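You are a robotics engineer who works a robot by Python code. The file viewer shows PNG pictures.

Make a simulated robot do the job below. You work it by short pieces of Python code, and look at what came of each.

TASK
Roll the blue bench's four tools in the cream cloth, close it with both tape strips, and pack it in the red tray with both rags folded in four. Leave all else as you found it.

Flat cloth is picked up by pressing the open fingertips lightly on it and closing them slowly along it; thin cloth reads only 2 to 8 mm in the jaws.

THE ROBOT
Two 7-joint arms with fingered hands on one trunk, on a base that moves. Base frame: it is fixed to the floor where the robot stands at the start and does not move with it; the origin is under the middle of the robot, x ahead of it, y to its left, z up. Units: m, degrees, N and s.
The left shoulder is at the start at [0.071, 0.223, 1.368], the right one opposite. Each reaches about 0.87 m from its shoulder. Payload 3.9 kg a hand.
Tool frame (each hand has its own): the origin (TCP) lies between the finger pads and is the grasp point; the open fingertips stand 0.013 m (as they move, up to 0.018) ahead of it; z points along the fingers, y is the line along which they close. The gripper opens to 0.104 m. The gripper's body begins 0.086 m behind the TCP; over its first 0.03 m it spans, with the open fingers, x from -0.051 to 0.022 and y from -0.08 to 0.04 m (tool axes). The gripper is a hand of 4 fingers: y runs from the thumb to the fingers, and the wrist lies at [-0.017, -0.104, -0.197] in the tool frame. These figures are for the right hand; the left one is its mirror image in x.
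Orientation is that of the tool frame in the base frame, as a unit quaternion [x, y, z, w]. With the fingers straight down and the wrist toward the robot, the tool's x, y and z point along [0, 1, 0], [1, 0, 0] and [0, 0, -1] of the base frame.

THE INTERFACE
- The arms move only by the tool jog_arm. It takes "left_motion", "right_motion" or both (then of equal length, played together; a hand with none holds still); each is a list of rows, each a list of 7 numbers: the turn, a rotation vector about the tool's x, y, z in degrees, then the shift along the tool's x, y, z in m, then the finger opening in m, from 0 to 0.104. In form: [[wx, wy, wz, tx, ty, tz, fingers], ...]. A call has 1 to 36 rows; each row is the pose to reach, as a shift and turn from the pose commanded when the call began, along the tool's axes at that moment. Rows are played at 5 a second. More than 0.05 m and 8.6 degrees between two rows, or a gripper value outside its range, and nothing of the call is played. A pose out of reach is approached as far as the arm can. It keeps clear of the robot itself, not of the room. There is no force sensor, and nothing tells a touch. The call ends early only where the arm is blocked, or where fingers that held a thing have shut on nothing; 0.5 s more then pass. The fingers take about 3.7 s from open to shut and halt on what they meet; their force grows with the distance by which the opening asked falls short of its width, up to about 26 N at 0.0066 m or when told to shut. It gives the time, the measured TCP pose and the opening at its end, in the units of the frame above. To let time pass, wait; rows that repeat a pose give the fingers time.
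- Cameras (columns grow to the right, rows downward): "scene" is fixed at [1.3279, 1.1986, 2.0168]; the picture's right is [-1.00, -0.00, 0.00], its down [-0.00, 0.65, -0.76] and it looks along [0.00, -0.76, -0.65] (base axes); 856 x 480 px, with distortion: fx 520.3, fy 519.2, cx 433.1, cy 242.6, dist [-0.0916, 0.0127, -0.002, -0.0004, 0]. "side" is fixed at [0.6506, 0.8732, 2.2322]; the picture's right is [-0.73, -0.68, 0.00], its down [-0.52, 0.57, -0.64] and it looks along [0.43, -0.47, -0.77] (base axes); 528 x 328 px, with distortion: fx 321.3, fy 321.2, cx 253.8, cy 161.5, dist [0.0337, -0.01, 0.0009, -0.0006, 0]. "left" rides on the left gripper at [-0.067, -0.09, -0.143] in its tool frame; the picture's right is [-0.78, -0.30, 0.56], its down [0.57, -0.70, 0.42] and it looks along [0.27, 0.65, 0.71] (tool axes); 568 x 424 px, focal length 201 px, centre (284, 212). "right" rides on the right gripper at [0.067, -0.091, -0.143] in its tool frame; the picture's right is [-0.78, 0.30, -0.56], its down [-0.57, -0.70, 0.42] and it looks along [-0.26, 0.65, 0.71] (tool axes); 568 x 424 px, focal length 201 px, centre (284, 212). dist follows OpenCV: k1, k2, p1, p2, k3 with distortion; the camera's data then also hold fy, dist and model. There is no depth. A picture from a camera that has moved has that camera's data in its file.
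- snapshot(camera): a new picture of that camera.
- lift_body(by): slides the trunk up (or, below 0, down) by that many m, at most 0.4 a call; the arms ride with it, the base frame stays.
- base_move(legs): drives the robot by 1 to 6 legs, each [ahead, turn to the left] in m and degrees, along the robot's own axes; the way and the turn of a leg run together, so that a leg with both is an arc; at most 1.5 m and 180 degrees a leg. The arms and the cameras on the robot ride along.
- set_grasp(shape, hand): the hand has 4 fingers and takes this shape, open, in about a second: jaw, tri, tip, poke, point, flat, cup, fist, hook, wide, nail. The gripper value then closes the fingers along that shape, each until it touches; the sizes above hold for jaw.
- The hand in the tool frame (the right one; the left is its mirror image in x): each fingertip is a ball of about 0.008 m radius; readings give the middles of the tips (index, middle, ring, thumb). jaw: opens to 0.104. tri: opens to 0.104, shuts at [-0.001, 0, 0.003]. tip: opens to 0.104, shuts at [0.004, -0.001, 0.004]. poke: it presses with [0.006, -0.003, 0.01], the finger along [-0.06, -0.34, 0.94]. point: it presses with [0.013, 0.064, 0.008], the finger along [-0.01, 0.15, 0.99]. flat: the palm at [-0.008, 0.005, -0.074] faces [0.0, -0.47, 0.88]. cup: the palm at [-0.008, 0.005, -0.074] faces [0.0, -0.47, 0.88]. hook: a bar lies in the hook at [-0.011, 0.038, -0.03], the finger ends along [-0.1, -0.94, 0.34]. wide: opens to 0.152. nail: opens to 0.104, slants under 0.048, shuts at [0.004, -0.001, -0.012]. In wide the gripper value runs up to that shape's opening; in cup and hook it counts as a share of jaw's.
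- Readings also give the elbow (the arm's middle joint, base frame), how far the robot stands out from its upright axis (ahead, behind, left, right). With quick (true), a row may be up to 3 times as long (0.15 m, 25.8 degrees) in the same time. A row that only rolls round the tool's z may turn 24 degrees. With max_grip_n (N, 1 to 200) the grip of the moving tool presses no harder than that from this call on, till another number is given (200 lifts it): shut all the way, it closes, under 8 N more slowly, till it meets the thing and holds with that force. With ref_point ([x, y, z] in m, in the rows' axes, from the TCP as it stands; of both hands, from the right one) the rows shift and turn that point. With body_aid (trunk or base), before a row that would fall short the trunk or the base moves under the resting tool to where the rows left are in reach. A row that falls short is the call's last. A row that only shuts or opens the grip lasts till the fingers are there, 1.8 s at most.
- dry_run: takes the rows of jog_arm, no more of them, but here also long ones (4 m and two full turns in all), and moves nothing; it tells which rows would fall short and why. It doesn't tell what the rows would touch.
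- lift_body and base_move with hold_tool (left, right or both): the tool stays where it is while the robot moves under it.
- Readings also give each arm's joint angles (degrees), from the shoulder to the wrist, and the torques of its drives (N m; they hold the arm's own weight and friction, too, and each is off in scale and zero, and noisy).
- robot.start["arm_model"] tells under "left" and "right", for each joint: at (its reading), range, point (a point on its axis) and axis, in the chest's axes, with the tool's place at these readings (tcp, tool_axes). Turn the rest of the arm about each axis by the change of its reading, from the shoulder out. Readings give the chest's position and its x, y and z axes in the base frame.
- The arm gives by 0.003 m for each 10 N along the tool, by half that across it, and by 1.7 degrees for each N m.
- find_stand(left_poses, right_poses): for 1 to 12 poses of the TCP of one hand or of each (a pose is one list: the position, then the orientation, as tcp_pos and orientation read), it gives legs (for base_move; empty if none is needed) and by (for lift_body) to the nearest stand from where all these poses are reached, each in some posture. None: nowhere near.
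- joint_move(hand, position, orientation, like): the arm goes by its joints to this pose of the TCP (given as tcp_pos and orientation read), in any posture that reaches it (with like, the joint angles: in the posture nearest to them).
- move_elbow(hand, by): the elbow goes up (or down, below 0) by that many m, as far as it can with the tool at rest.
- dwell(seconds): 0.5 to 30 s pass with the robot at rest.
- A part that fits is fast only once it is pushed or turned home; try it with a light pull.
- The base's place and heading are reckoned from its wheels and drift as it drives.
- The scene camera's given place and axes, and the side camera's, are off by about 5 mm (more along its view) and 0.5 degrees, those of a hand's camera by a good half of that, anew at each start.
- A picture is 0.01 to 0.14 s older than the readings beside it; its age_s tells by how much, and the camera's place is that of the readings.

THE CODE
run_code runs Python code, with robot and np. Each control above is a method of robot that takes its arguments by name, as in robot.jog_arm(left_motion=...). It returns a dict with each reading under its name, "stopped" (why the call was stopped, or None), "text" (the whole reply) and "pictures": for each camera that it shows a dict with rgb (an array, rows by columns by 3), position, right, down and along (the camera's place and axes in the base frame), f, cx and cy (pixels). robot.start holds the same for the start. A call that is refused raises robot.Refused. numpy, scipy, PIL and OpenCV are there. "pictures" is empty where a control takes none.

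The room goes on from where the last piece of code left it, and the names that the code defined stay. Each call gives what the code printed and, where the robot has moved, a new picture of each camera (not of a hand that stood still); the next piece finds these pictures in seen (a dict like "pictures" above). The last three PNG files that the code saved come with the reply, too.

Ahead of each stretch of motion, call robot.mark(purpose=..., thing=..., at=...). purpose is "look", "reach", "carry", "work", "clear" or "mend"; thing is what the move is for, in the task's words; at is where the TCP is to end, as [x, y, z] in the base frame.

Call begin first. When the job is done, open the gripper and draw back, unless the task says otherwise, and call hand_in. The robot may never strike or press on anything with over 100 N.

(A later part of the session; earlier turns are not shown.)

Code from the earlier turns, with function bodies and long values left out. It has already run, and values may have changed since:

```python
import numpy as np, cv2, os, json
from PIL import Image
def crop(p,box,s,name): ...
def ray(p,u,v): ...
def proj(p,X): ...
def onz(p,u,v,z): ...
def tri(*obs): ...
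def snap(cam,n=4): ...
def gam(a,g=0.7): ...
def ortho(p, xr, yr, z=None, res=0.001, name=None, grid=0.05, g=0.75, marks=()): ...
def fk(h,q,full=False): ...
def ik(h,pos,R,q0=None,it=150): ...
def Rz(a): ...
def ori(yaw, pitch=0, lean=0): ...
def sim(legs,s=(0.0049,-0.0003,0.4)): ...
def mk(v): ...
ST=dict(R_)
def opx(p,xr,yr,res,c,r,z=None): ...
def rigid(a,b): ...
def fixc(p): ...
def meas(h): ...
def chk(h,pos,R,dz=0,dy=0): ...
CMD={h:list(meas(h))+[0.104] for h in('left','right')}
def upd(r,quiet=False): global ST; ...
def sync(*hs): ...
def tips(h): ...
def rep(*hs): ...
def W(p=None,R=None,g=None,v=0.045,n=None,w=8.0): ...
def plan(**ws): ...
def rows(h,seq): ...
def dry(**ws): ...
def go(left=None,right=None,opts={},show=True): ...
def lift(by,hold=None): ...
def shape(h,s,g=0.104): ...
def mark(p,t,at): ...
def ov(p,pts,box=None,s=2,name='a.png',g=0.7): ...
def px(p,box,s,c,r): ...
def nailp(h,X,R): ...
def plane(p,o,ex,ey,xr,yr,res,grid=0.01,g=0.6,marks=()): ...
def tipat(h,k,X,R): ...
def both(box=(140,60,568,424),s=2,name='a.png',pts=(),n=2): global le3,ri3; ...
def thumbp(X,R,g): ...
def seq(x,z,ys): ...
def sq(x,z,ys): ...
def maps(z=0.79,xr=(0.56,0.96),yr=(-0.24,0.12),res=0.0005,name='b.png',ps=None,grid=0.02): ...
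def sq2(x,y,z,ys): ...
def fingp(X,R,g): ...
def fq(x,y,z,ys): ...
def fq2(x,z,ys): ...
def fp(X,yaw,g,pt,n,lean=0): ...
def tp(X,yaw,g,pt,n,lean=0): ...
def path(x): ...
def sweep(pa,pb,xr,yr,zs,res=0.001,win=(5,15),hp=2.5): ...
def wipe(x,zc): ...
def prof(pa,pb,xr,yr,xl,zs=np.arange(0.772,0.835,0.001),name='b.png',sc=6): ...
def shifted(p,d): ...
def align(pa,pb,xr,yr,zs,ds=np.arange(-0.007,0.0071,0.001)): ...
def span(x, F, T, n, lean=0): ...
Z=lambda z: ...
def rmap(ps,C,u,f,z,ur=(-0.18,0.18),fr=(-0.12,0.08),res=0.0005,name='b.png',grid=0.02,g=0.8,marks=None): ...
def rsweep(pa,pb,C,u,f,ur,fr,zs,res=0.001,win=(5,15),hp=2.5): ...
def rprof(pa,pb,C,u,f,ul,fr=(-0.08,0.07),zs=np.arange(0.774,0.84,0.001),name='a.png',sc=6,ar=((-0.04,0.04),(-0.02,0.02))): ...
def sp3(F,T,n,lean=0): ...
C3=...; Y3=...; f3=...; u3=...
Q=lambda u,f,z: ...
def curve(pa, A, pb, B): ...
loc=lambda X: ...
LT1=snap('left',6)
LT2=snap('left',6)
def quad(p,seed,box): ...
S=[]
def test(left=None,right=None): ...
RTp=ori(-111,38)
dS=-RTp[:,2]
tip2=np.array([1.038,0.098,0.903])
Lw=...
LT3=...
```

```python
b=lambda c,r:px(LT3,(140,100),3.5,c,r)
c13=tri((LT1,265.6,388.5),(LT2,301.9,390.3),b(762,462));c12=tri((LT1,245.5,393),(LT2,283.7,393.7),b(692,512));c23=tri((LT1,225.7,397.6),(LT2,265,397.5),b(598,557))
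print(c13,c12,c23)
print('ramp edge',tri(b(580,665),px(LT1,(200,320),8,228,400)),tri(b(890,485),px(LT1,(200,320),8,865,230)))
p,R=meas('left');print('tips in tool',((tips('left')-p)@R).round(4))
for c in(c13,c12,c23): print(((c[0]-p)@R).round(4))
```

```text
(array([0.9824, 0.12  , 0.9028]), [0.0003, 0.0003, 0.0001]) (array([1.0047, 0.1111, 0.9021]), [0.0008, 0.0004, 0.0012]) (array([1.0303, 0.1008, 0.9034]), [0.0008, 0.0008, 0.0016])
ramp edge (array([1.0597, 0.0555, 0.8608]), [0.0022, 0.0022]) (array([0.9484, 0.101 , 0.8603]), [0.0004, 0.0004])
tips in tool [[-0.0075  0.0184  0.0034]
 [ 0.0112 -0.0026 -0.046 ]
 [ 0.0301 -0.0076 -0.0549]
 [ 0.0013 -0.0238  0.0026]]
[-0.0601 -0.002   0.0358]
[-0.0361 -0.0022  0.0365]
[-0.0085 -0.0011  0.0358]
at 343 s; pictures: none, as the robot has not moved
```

```python
Pg2=CMD['left'][0]+RTp@np.array([0.007,0.0,0.043])
go(left=[W(CMD['left'][0]+RTp@np.array([0.006,0,0.02]),RTp,0.026,n=2),W(Pg2,RTp,0.02,n=3),W(Pg2,RTp,0.0,n=5)],opts=dict(max_grip_n=20))
LT4=snap('left',2);ov(LT4,[],(220,160,420,350),5,'a.png',g=0.75)
```

```text
left joints allow a turn about the tool's z of: [60.0, -180.0]
left p [1.042  0.0898 0.8972] err mm [-0.8 -1.1  0.5] deg [-0.2  0.   0. ] gap 0.0036 
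   q [-13.7, 75.3, -54.8, 112.5, -102.7, -40.5, 150.7] tq [2.59, 7.36, 4.77, 5.06, 0.1, -1.09, 0.03] elb [1.3319, 0.4122, 1.227] 
   tips [[1.0334, 0.0873, 0.898], [1.0653, 0.1197, 0.9389], [1.0856, 0.1193, 0.9414], [1.0448, 0.0933, 0.8929]]
chest [0.834, 0.4281, 1.323] t 346.4
at 346 s; pictures: scene, left, side, a.png
```

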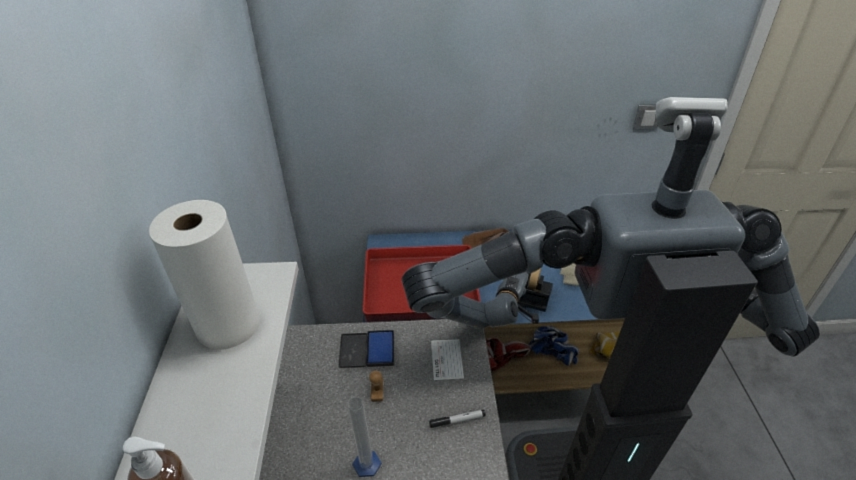

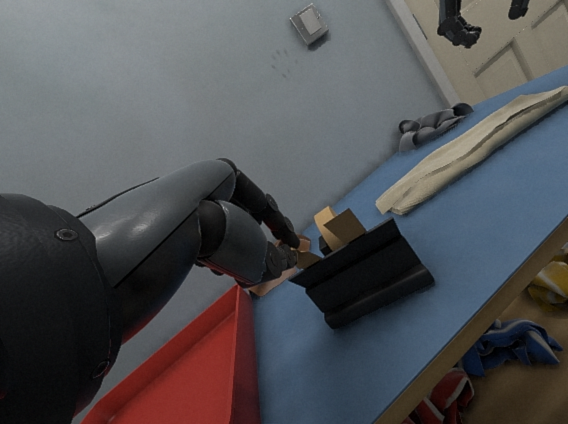

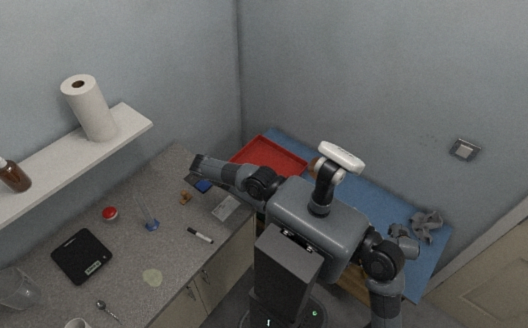

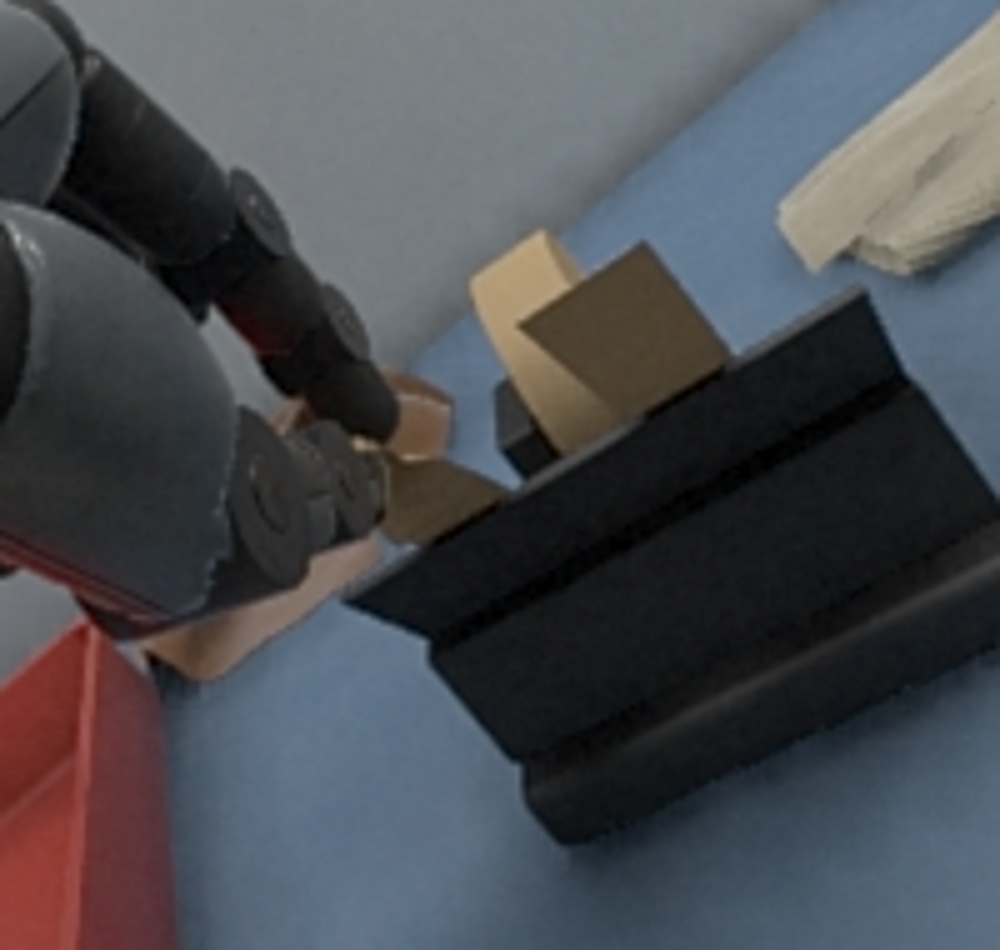

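```python
mark('carry','tape strip',(1.02,0.035,0.925))
arc=lambda a,r:Pg2+RTp@np.array([0,r*np.sin(np.radians(a)),0.061-r*np.cos(np.radians(a))])
Lw=[W(arc(18,0.061),ori(-111,33),0.0,n=2),W(arc(36,0.061),ori(-111,28),0.0,n=2),W(arc(52,0.062),ori(-111,23),0.0,n=2),W(arc(55,0.085),ori(-111,23),0.0,n=4)]
if test(left=Lw):
    go(left=Lw)
    LT5=snap('left',3);ov(LT5,[],(220,160,420,350),5,'a.png',g=0.75)
```

```text
ok
left joints allow a turn about the tool's z of: [320.0, -140.0]
left p [1.0201 0.0325 0.9309] err mm [-0.3 -0.1  1. ] deg [-0.1  0.2  0.1] gap 0.0025 
   q [-4.7, 75.8, -54.8, 124.2, -52.2, -28.5, 106.5] tq [4.77, 5.93, 5.42, 5.72, -0.42, -0.25, 0.05] elb [1.3351, 0.3821, 1.2279] 
   tips [[1.0127, 0.0308, 0.9301], [1.039, 0.0508, 0.982], [1.0597, 0.0502, 0.9887], [1.0233, 0.0369, 0.9279]]
chest [0.8342, 0.4285, 1.323] t 348.8
at 349 s; pictures: scene, left, side, a.png
```

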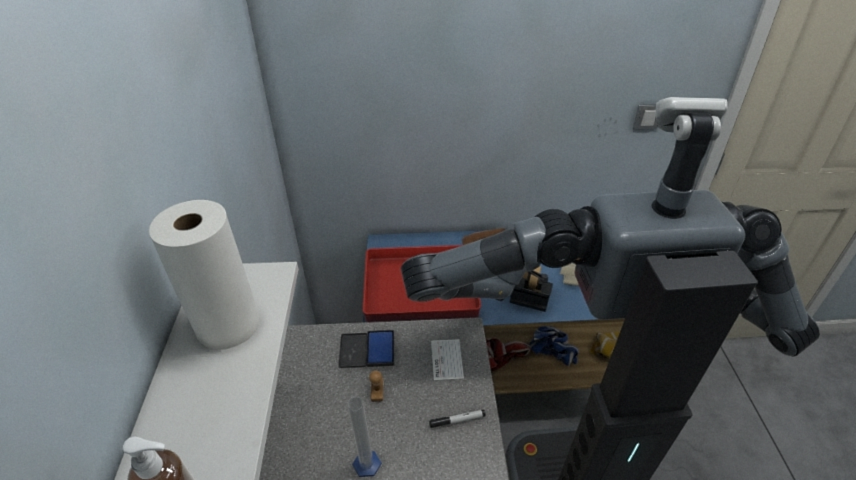

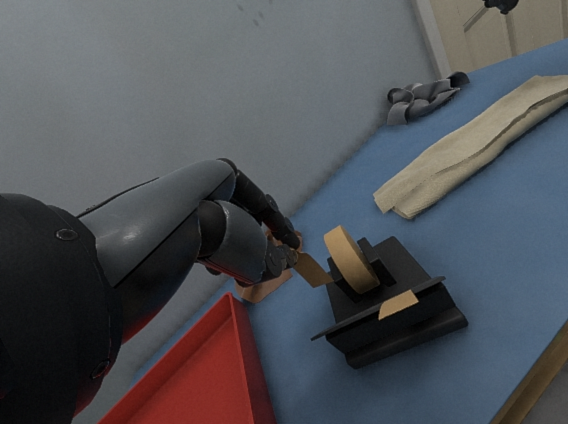

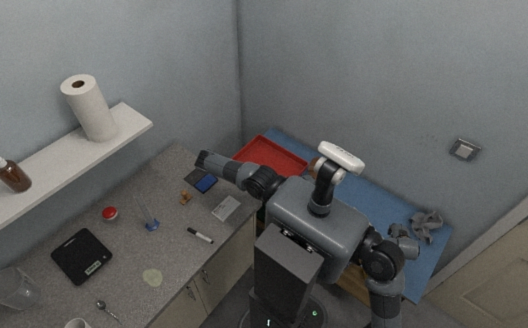

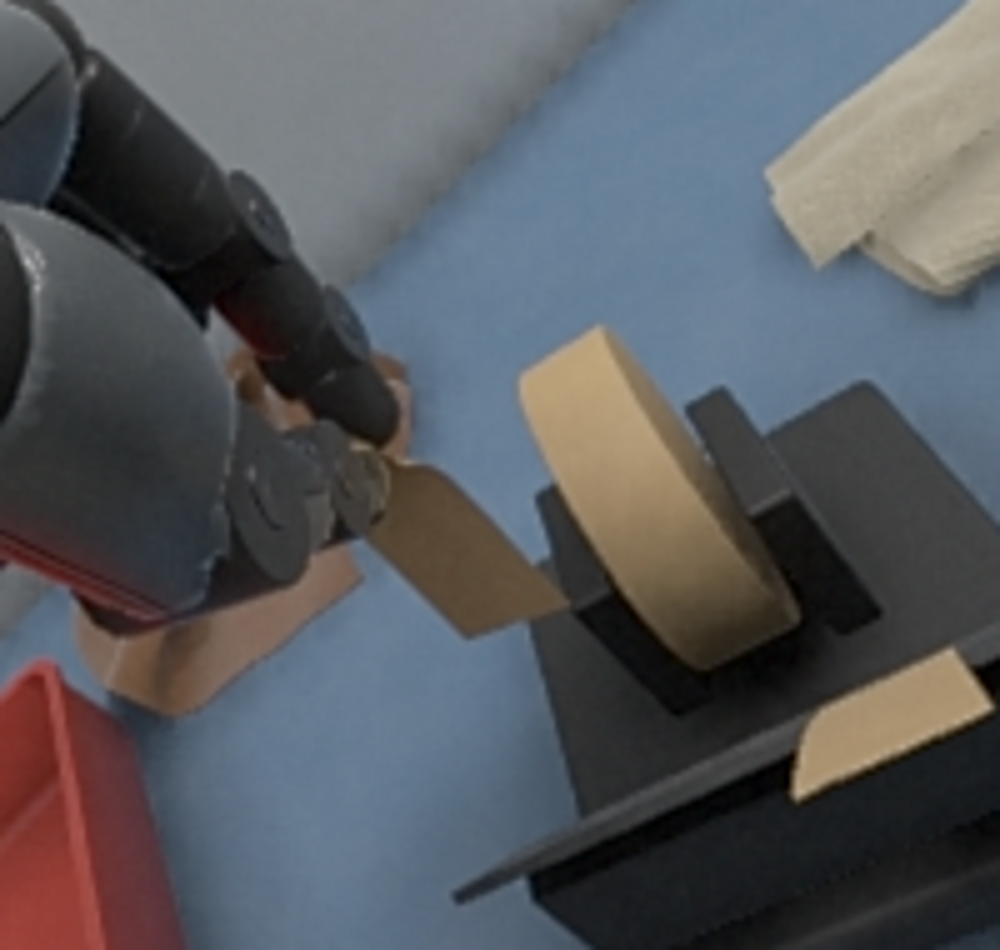

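```python
shape('right','poke');p,R=meas('right');print(((tips('right')-p)@R).round(4),ST['right_finger_gap'])
mark('carry','tape strip',Q(0.08,-0.02,0.885))
Lw=[W((0.96,0.025,0.95),ori(-110,32),0.0,n=2),W((0.87,0.01,0.935),ori(-109,42),0.0,n=3),W(Q(0.08,-0.025,0.885),ori(Y3,50),0.0,n=3)]
Rw=[W((0.635,0.0,0.92),ori(-62,5)),W((0.655,-0.025,0.90),ori(-52,5)),W((0.675,-0.05,0.875),ori(-45,5))]
if test(left=Lw,right=Rw):
    go(left=Lw,right=Rw)
    le3=snap('left',4);ri3=snap('right',4)
    ov(le3,[],(200,110,520,370),4,'a.png',g=0.8);ov(ri3,[],(60,40,380,340),3.6,'b.png',g=0.8)
```

```text
[[ 0.0081  0.0131  0.0067]
 [-0.011  -0.003  -0.041 ]
 [-0.0301 -0.006  -0.0508]
 [ 0.0253  0.0252 -0.0128]] 0.0
ok
left joints allow a turn about the tool's z of: [300.0, -80.0]|right joints allow a turn about the tool's z of: [80.0, -250.0]
left p [ 0.7963 -0.0216  0.8862] err mm [ 0.5 -0.7  1.2] deg [-0.1 -0.1 -0.1] gap 0.0025 
   q [7.9, 26.6, -68.6, 85.2, -93.4, -47.3, 123.3] tq [6.32, -2.29, 3.39, 6.92, -0.31, -0.55, 0.05] elb [1.1658, 0.3209, 1.057] 
   tips [[0.789, -0.0236, 0.8874], [0.8205, 0.0172, 0.921], [0.8419, 0.0198, 0.924], [0.7987, -0.0189, 0.8812]]
right p [ 0.675  -0.0496  0.8754] err mm [0.  0.4 0.4] deg [ 0.2 -0.2 -0.2] gap 0.0 
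   q [-6.2, 40.5, -25.4, 116.4, 40.4, -48.9, -11.0] tq [7.42, 4.42, 5.11, 6.75, -0.7, 0.72, 0.06] elb [0.4361, 0.3442, 1.0941] 
   tips [[0.6567, -0.0244, 0.8963], [0.6616, -0.0526, 0.9211], [0.6451, -0.0623, 0.9287], [0.6946, -0.0431, 0.9128]]
chest [0.8344, 0.4285, 1.3236] t 353.3
at 353 s; pictures: scene, right, left, side, a.png, b.png
```

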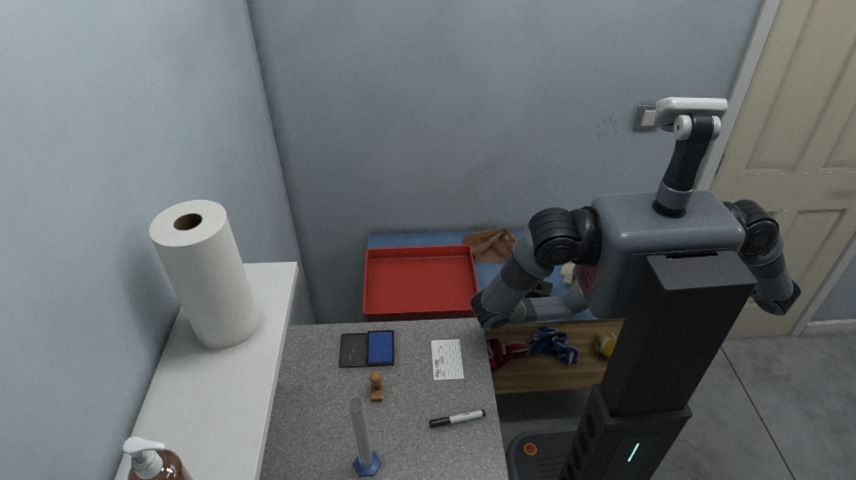

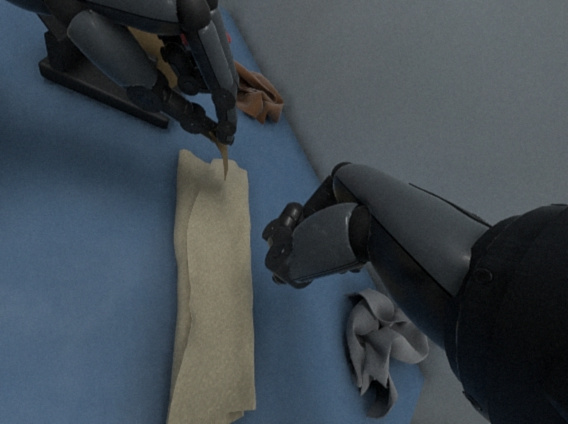

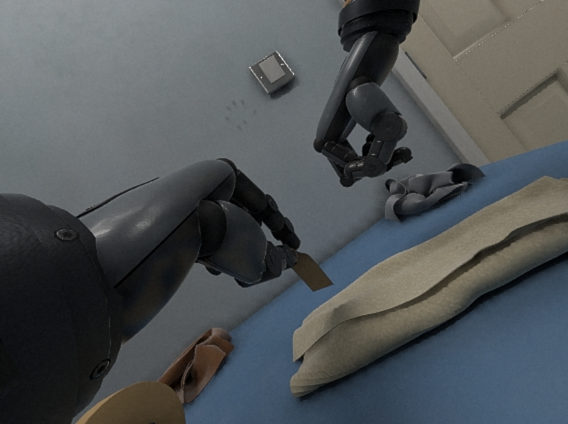

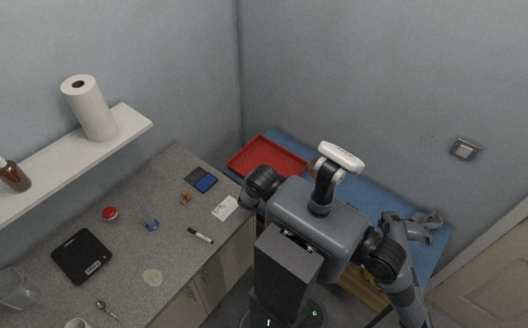

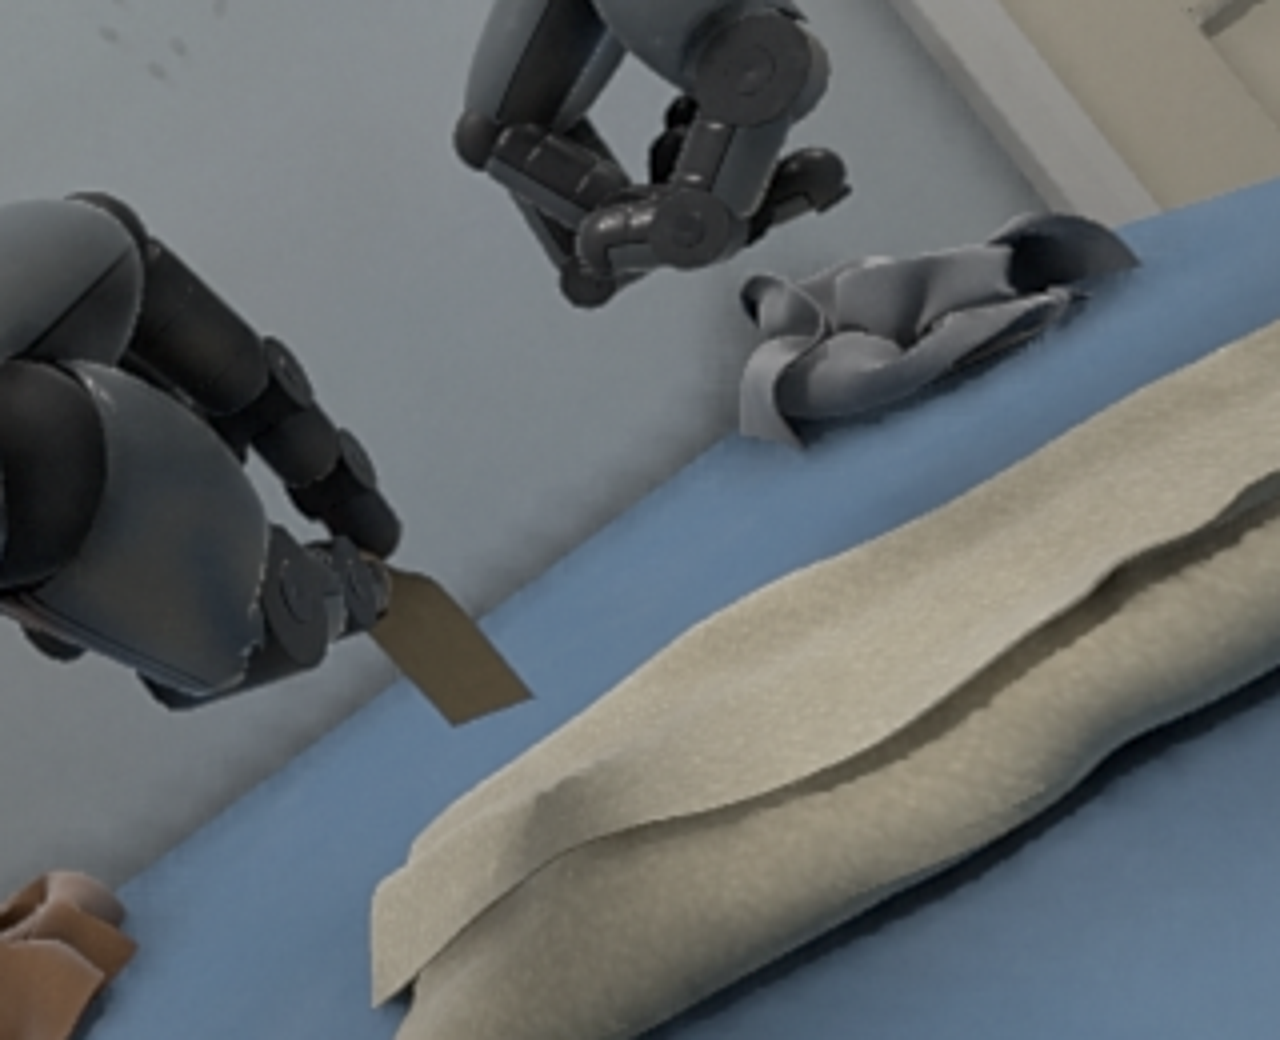

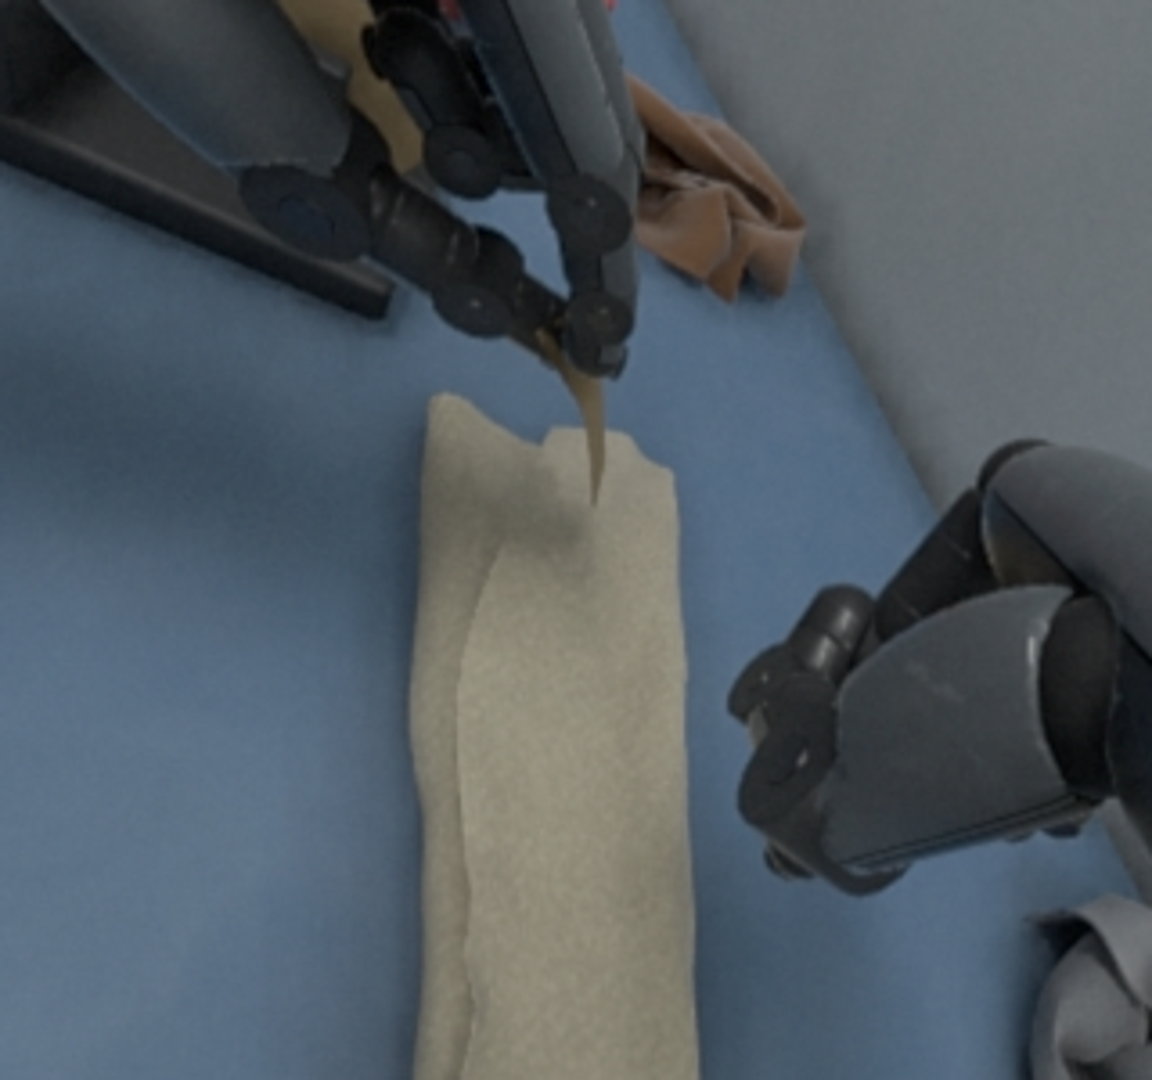

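```python
r=robot.snapshot(camera='right');print(r['text']);print(CMD['right'][2]);p,R=meas('right');print(((tips('right')-p)@R).round(4))
a=lambda c,r:px(le3,(200,110),4,c,r);b=lambda c,r:px(ri3,(60,40),3.6,c,r)
print('strip end right corner',loc(tri(a(533,699),b(596,506))[0]),tri(a(533,699),b(596,506))[1])
B=np.array([b(c,r)[1:] for c,r in((596,506),(592,470),(586,430),(572,395),(552,362))])
for X,e in curve(le3,[a(453,724)[1:],a(410,675)[1:],a(372,632)[1:]],ri3,B): print('left edge',loc(X),e)
B=np.array([b(c,r)[1:] for c,r in((596,506),(603,470),(605,420),(603,378))])
for X,e in curve(le3,[a(490,640)[1:],a(455,600)[1:],a(425,575)[1:]],ri3,B): print('right edge',loc(X),e)
B=np.array([b(c,r)[1:] for c,r in((545,440),(520,500),(502,545),(480,595),(463,650),(458,700),(458,760),(463,840),(468,900),(470,960),(478,1000),(465,1060))])
for X,e in curve(le3,[a(*q)[1:] for q in((375,1005),(450,940),(530,878),(620,830),(720,805),(830,768),(920,715),(1020,640),(1110,570),(1200,528),(1270,480))],ri3,B): print('seam',loc(X),e)
print('TCP',loc(meas('left')[0]))
```

```text
taken
0.104
[[ 0.0049 -0.0288 -0.0235]
 [-0.0114 -0.0033 -0.0462]
 [-0.0299 -0.0074 -0.0543]
 [ 0.0187  0.0124 -0.0364]]
strip end right corner [0.0716 0.002  0.8327] [0.0025, 0.0025]
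left edge [ 0.09   -0.0007  0.8365] 0.0001
left edge [ 0.0873 -0.0111  0.8556] 0.0
left edge [ 0.0836 -0.0238  0.8719] 0.0
right edge [ 0.0686 -0.0026  0.8502] 0.0
right edge [ 0.0685 -0.0071  0.864 ] 0.0001
right edge [ 0.0698 -0.0106  0.8734] 0.0
seam [0.1548 0.0006 0.7796] 0.0022
seam [ 0.1222 -0.0069  0.7928] 0.0002
seam [ 0.0916 -0.0142  0.802 ] 0.0003
seam [ 0.0653 -0.0202  0.8061] 0.0003
seam [ 0.043  -0.0245  0.8038] 0.0002
seam [ 0.021  -0.026   0.8018] 0.0002
seam [ 0.0017 -0.0248  0.8026] 0.0002
seam [-0.0211 -0.0221  0.8049] 0.0001
seam [-0.0408 -0.0193  0.8073] 0.0001
seam [-0.0573 -0.0165  0.8051] 0.0
seam [-0.0711 -0.015   0.8061] 0.0
TCP [ 0.0807 -0.0245  0.8862]
at 353 s; pictures: none, as the robot has not moved
```

```python
shape('right','tip')
UA=0.079
mark('carry','tape strip',Q(UA,-0.036,0.822))
Lw=[W(Q(UA,-0.006,0.866),ori(Y3,53),0.0,n=2),W(Q(UA,-0.007,0.855),ori(Y3,54),0.0,n=2),W(Q(UA,-0.020,0.843),ori(Y3,55),0.0,n=3),W(Q(UA,-0.031,0.828),ori(Y3,55),0.0,n=3)]
Rw=[W((0.68,-0.055,0.875),ori(-45,0),0.08),W((0.69,-0.06,0.872),ori(-45,-4),0.07),W((0.70,-0.065,0.868),ori(-45,-8),0.055),W((0.705,-0.07,0.865),ori(-45,-12),0.045)]
if test(left=Lw,right=Rw):
    go(left=Lw,right=Rw)
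    le3=snap('left',3);ri3=snap('right',3)
    Image.fromarray(np.hstack([ov(le3,[],(240,160,420,330),4.5,None,g=0.8),ov(ri3,[],(140,110,320,280),4.5,None,g=0.8)])).save('a.png')
    p,R=meas('right');print(((tips('right')-p)@R).round(4))
```

```text
ok
left joints allow a turn about the tool's z of: [280.0, -80.0]|right joints allow a turn about the tool's z of: [120.0, -190.0]
left p [ 0.7967 -0.0161  0.8298] err mm [-0.  -1.2  1.8] deg [ 0.1 -0.3 -0.2] gap 0.0025 
   q [11.6, 21.3, -73.6, 67.4, -103.9, -56.4, 140.1] tq [6.25, -2.04, 3.73, 6.26, -0.07, -0.71, 0.0] elb [1.1401, 0.3029, 1.0511] 
   tips [[0.7895, -0.018, 0.8313], [0.8217, 0.0253, 0.8608], [0.8432, 0.0281, 0.8631], [0.7994, -0.0144, 0.8242]]
right p [ 0.705  -0.0698  0.8649] err mm [ 0.   0.2 -0.1] deg [ 0.2  0.1 -0.2] gap 0.0418 
   q [10.2, 34.5, -34.6, 106.6, 34.6, -68.6, -1.3] tq [11.04, 3.01, 5.14, 6.29, -0.83, 0.42, 0.07] elb [0.4719, 0.2632, 1.0841] 
   tips [[0.7284, -0.0804, 0.8557], [0.7016, -0.0825, 0.9102], [0.6868, -0.094, 0.9195], [0.6853, -0.0482, 0.8684]]
chest [0.8339, 0.4285, 1.3235] t 357.0
[[ 0.0091  0.0254  0.0039]
 [-0.0113 -0.0032 -0.0457]
 [-0.0299 -0.0074 -0.0543]
 [ 0.0013 -0.0293  0.0028]]
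at 357 s; pictures: scene, right, left, side, a.png
```

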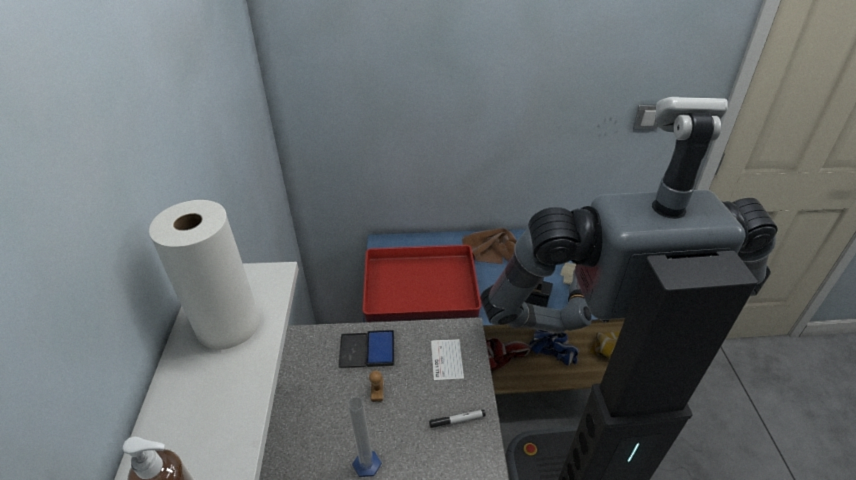

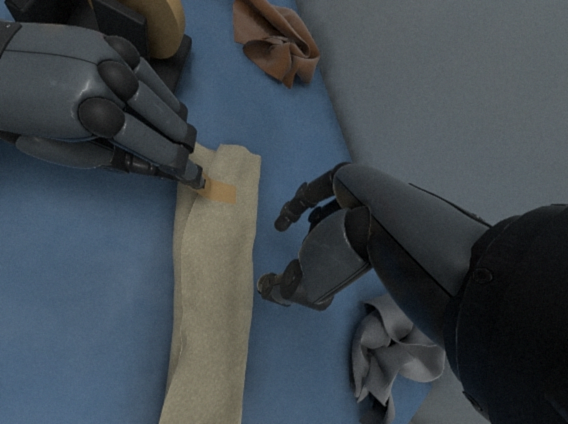

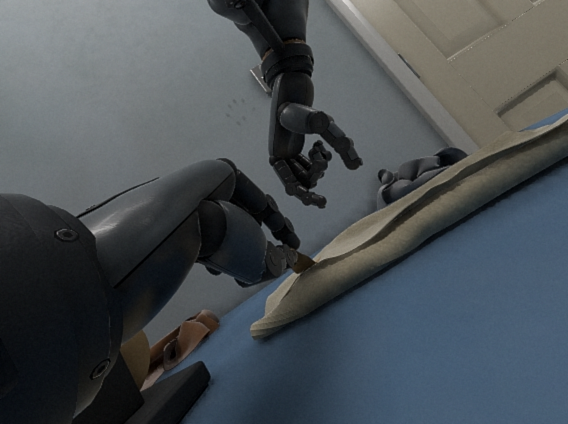

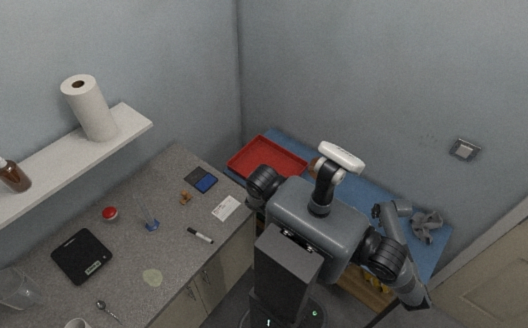

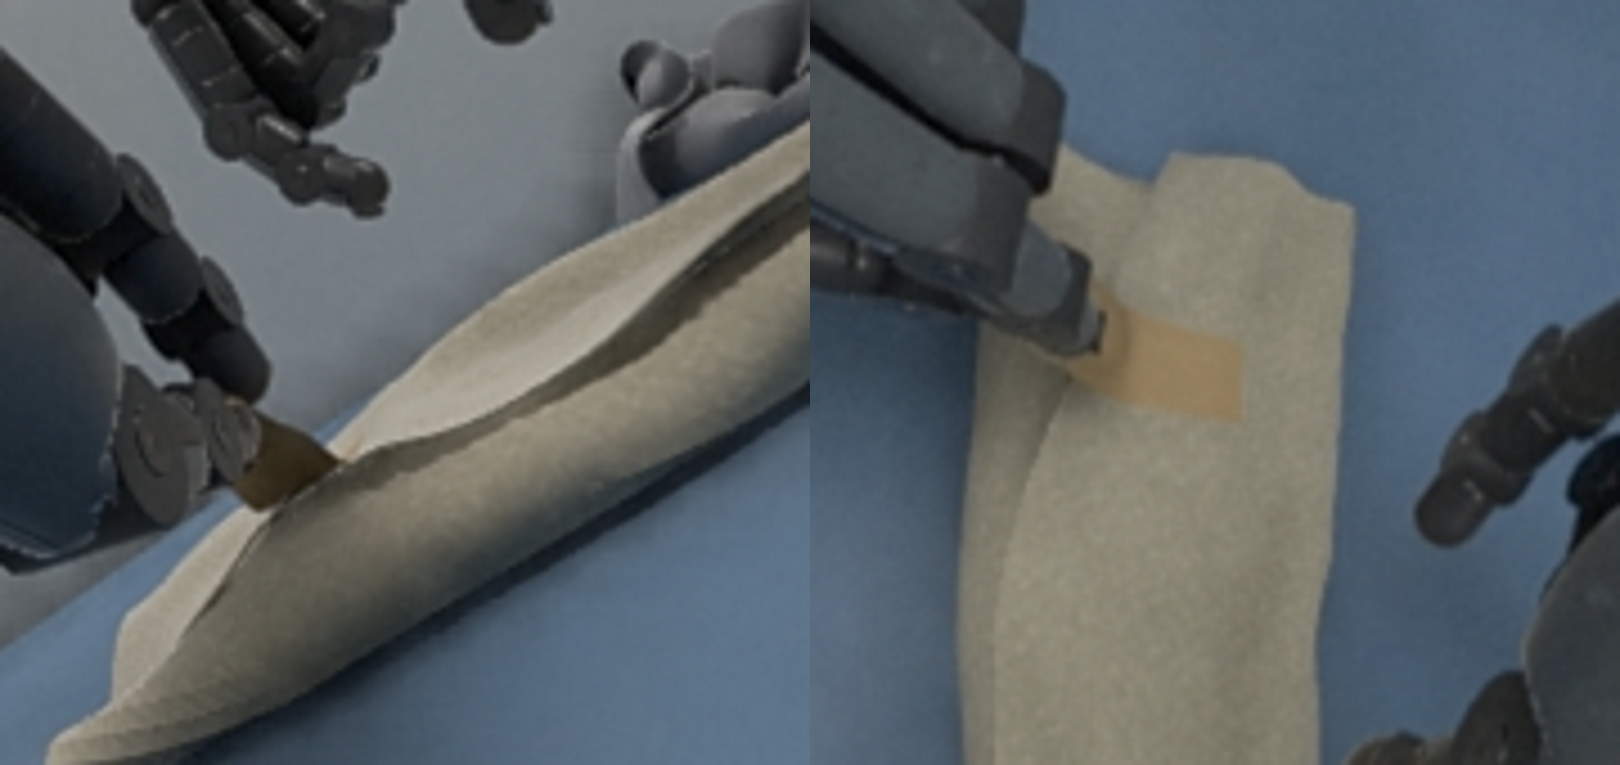

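```python
b=lambda c,r:px(ri3,(140,110),4.5,c-810,r)
for nm,q in(('end1',(1244,343)),('end2',(1241,423)),('seamR',(1068,378)),('seamL',(1118,282)),('near',(975,360)),('far',(1343,385))):
    print(nm,[loc(onz(*b(*q),z)) for z in(0.795,0.805)])
print(loc(np.array(ri3['position'])))
rmap((le3,ri3),C3,u3,f3,0.802,ur=(-0.02,0.16),fr=(-0.06,0.08),res=0.00025,name='b.png',grid=0.01)
```

```text
end1 [array([0.0947, 0.0211, 0.795 ]), array([0.09  , 0.0186, 0.805 ])]
end2 [array([0.0713, 0.0222, 0.795 ]), array([0.0676, 0.0196, 0.805 ])]
seamR [array([ 0.0751, -0.0217,  0.795 ]), array([ 0.0713, -0.0223,  0.805 ])]
seamL [array([ 0.1043, -0.0133,  0.795 ]), array([ 0.0991, -0.0143,  0.805 ])]
near [array([ 0.0754, -0.0424,  0.795 ]), array([ 0.0715, -0.0421,  0.805 ])]
far [array([0.0883, 0.0507, 0.795 ]), array([0.0838, 0.0469, 0.805 ])]
[-0.0133 -0.0357  1.0241]
at 357 s; pictures: b.png
```

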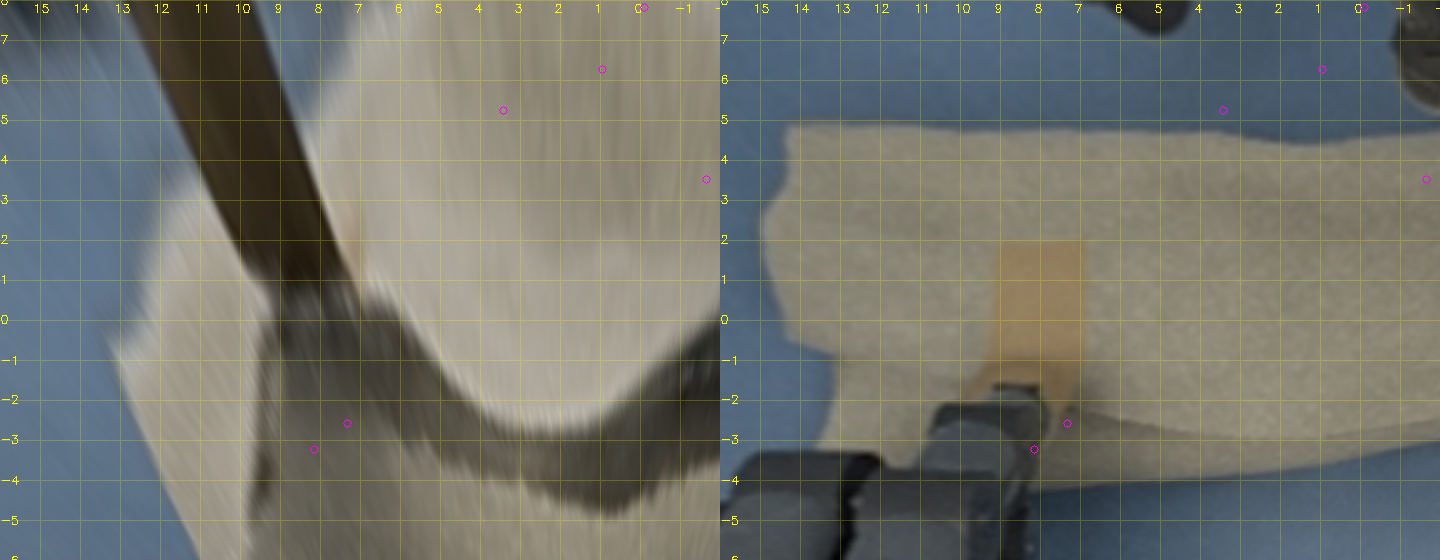

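```python
IDX=np.array([0.0105,0.0435,0.0035])
def ip(X,n,yaw=-45,pt=-15,lean=0): 
    R=ori(yaw,pt,lean);return W(np.array(X)-R@IDX,R,0.075,n=n)
mark('work','tape strip',Q(UA,0.01,0.80))
Lw=[W(Q(UA,-0.040,0.819),ori(Y3,55),0.0,n=3),W(),W()]
Rw=[ip(Q(UA,0.012,0.83),4),ip(Q(UA,0.011,0.808),3),ip(Q(UA,0.011,0.800),3)]
if test(left=Lw,right=Rw):
    go(left=Lw,right=Rw);print(loc(tips('right')[0]))
    le3=snap('left',2);ri3=snap('right',2)
    Image.fromarray(np.hstack([ov(le3,[],(240,160,420,330),4.5,None,g=0.8),ov(ri3,[],(160,130,340,300),4.5,None,g=0.8)])).save('a.png')
```

```text
ok
left joints allow a turn about the tool's z of: [180.0, -70.0]|right joints allow a turn about the tool's z of: [100.0, -180.0]
left p [ 0.7996 -0.0075  0.8208] err mm [ 0.1 -1.1  1.8] deg [-0.  -0.2 -0.1] gap 0.0025 
   q [11.1, 21.0, -74.4, 65.8, -104.8, -57.7, 141.4] tq [5.79, -2.47, 2.98, 5.76, -0.18, -0.73, 0.05] elb [1.138, 0.3061, 1.05] 
   tips [[0.7924, -0.0094, 0.8223], [0.8246, 0.034, 0.8517], [0.846, 0.0369, 0.854], [0.8023, -0.0058, 0.8152]]
right p [ 0.7496 -0.0342  0.8198] err mm [ 2.4 -1.   5.2] deg [-0.6 -0.9 -0. ] gap 0.0752 
   q [8.5, 29.2, -41.9, 102.9, 26.1, -65.8, 3.2] tq [5.76, 3.19, 2.86, 3.18, -0.48, -0.27, -0.12] elb [0.496, 0.2741, 1.0678] 
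   tips [[0.7848, -0.0542, 0.8049], [0.7476, -0.0478, 0.8645], [0.7325, -0.0597, 0.8742], [0.7176, -0.0019, 0.8277]]
chest [0.834, 0.4296, 1.3237] t 359.6
[0.0798 0.01   0.8049]
at 360 s; pictures: scene, right, left, side, a.png
```

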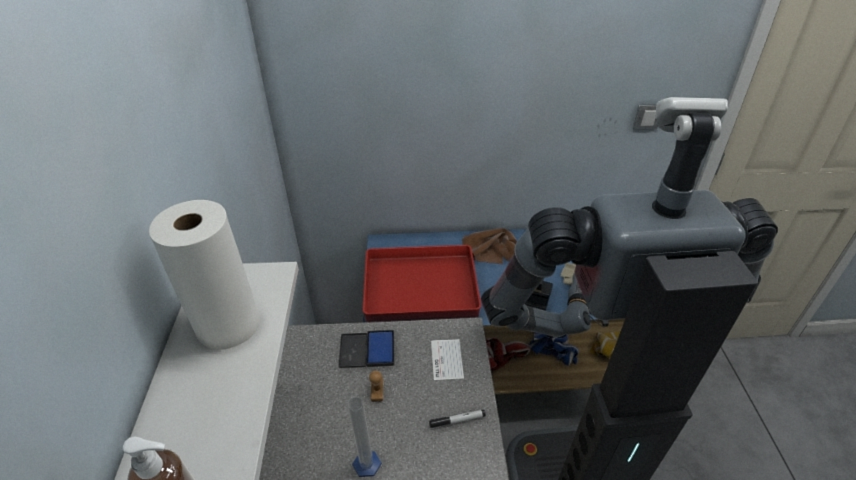

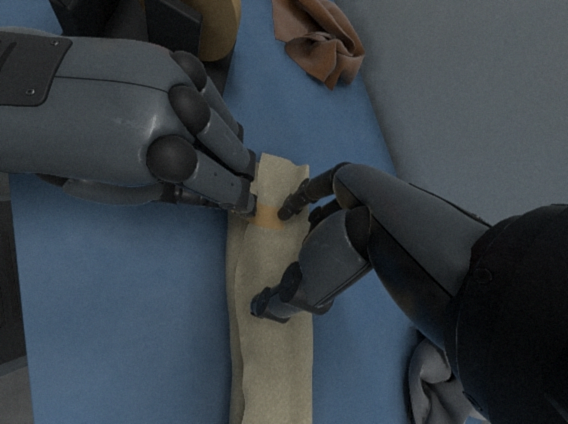

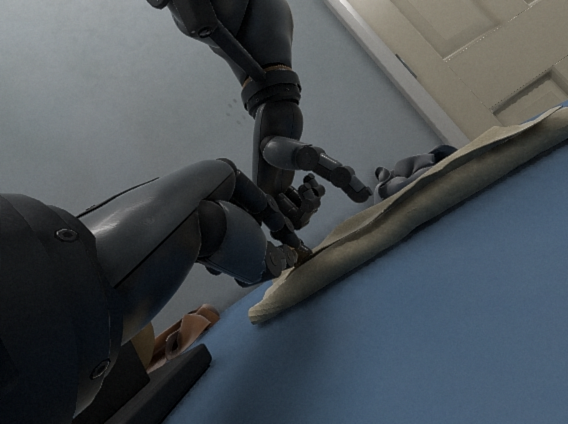

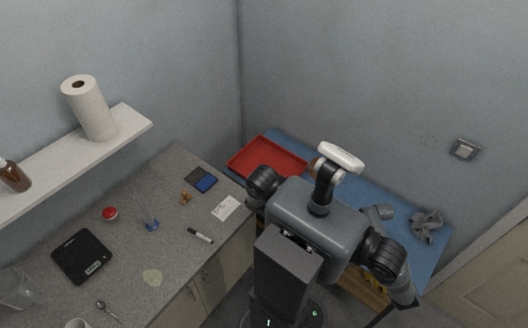

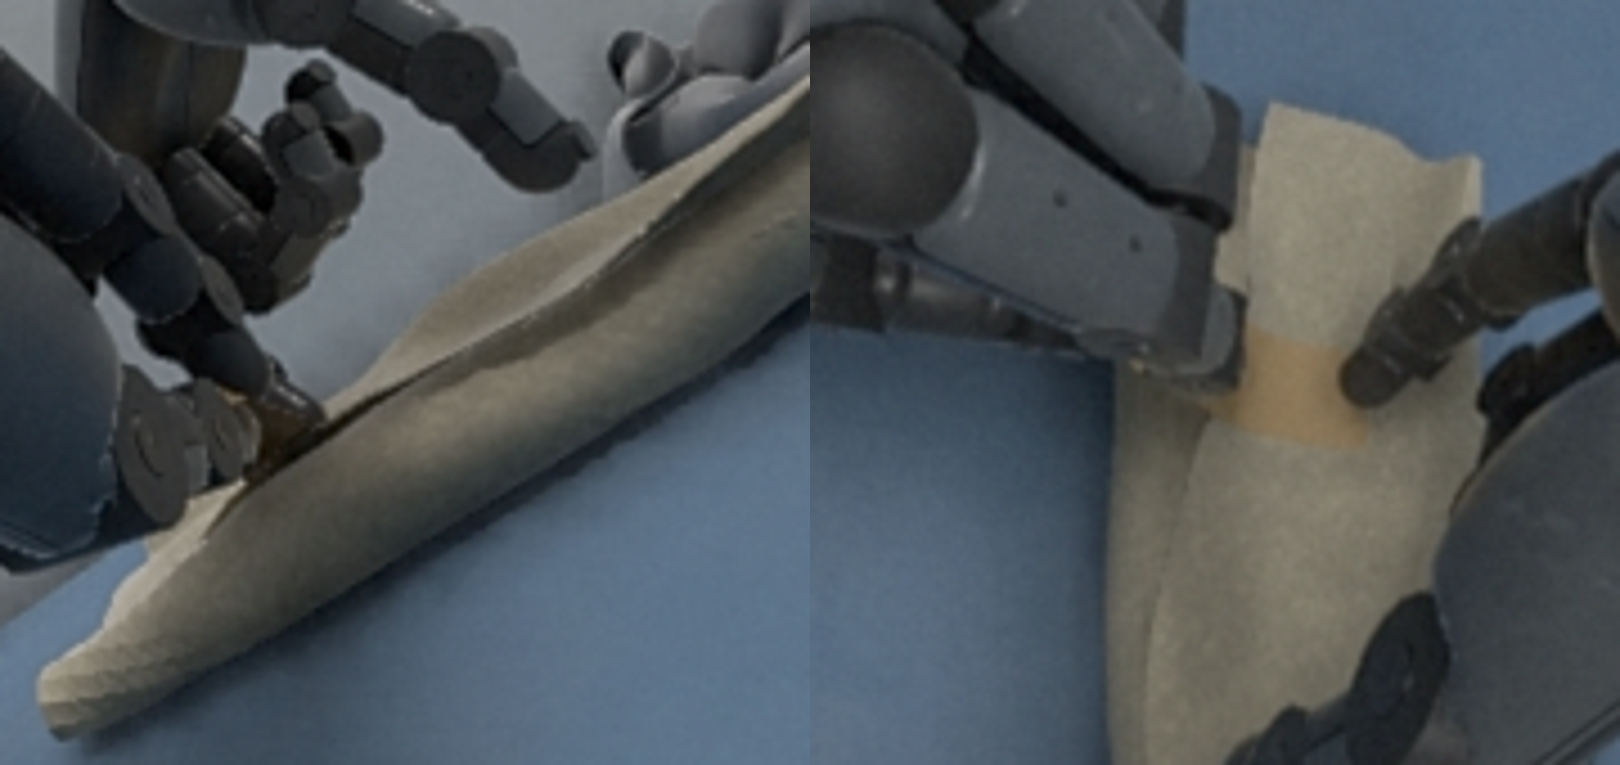

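```python
import inspect
both((140,60,568,424),2,'a.png')
rmap([le3,ri3],C3,u3,f3,0.806,ur=(-0.1,0.17),fr=(-0.09,0.07),res=0.0003,name='b.png')
rep()
print([loc(t) for t in tips('left')]);print([loc(t) for t in tips('right')])
```

```text
left p [ 0.7996 -0.0075  0.8208] err mm [ 0.1 -1.1  1.8] deg [-0.  -0.2 -0.1] gap 0.0025 
   q [11.1, 21.0, -74.4, 65.8, -104.8, -57.7, 141.4] tq [5.79, -2.47, 2.98, 5.76, -0.18, -0.73, 0.05] elb [1.138, 0.3061, 1.05] 
   tips [[0.7924, -0.0094, 0.8223], [0.8246, 0.034, 0.8517], [0.846, 0.0369, 0.854], [0.8023, -0.0058, 0.8152]]
right p [ 0.7496 -0.0342  0.8198] err mm [ 2.4 -1.   5.2] deg [-0.6 -0.9 -0. ] gap 0.0752 
   q [8.5, 29.2, -41.9, 102.9, 26.1, -65.8, 3.2] tq [5.76, 3.19, 2.86, 3.18, -0.48, -0.27, -0.12] elb [0.496, 0.2741, 1.0678] 
   tips [[0.7848, -0.0542, 0.8049], [0.7476, -0.0478, 0.8645], [0.7325, -0.0597, 0.8742], [0.7176, -0.0019, 0.8277]]
chest [0.834, 0.4296, 1.3237] t 359.6
[array([ 0.0731, -0.0349,  0.8223]), array([ 0.0904, -0.0862,  0.8517]), array([ 0.1099, -0.0955,  0.854 ]), array([ 0.0815, -0.0414,  0.8152])]
[array([0.0798, 0.01  , 0.8049]), array([0.0425, 0.0155, 0.8645]), array([0.0318, 0.0314, 0.8742]), array([-0.0003, -0.0189,  0.8277])]
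at 360 s; pictures: a.png, b.png
```

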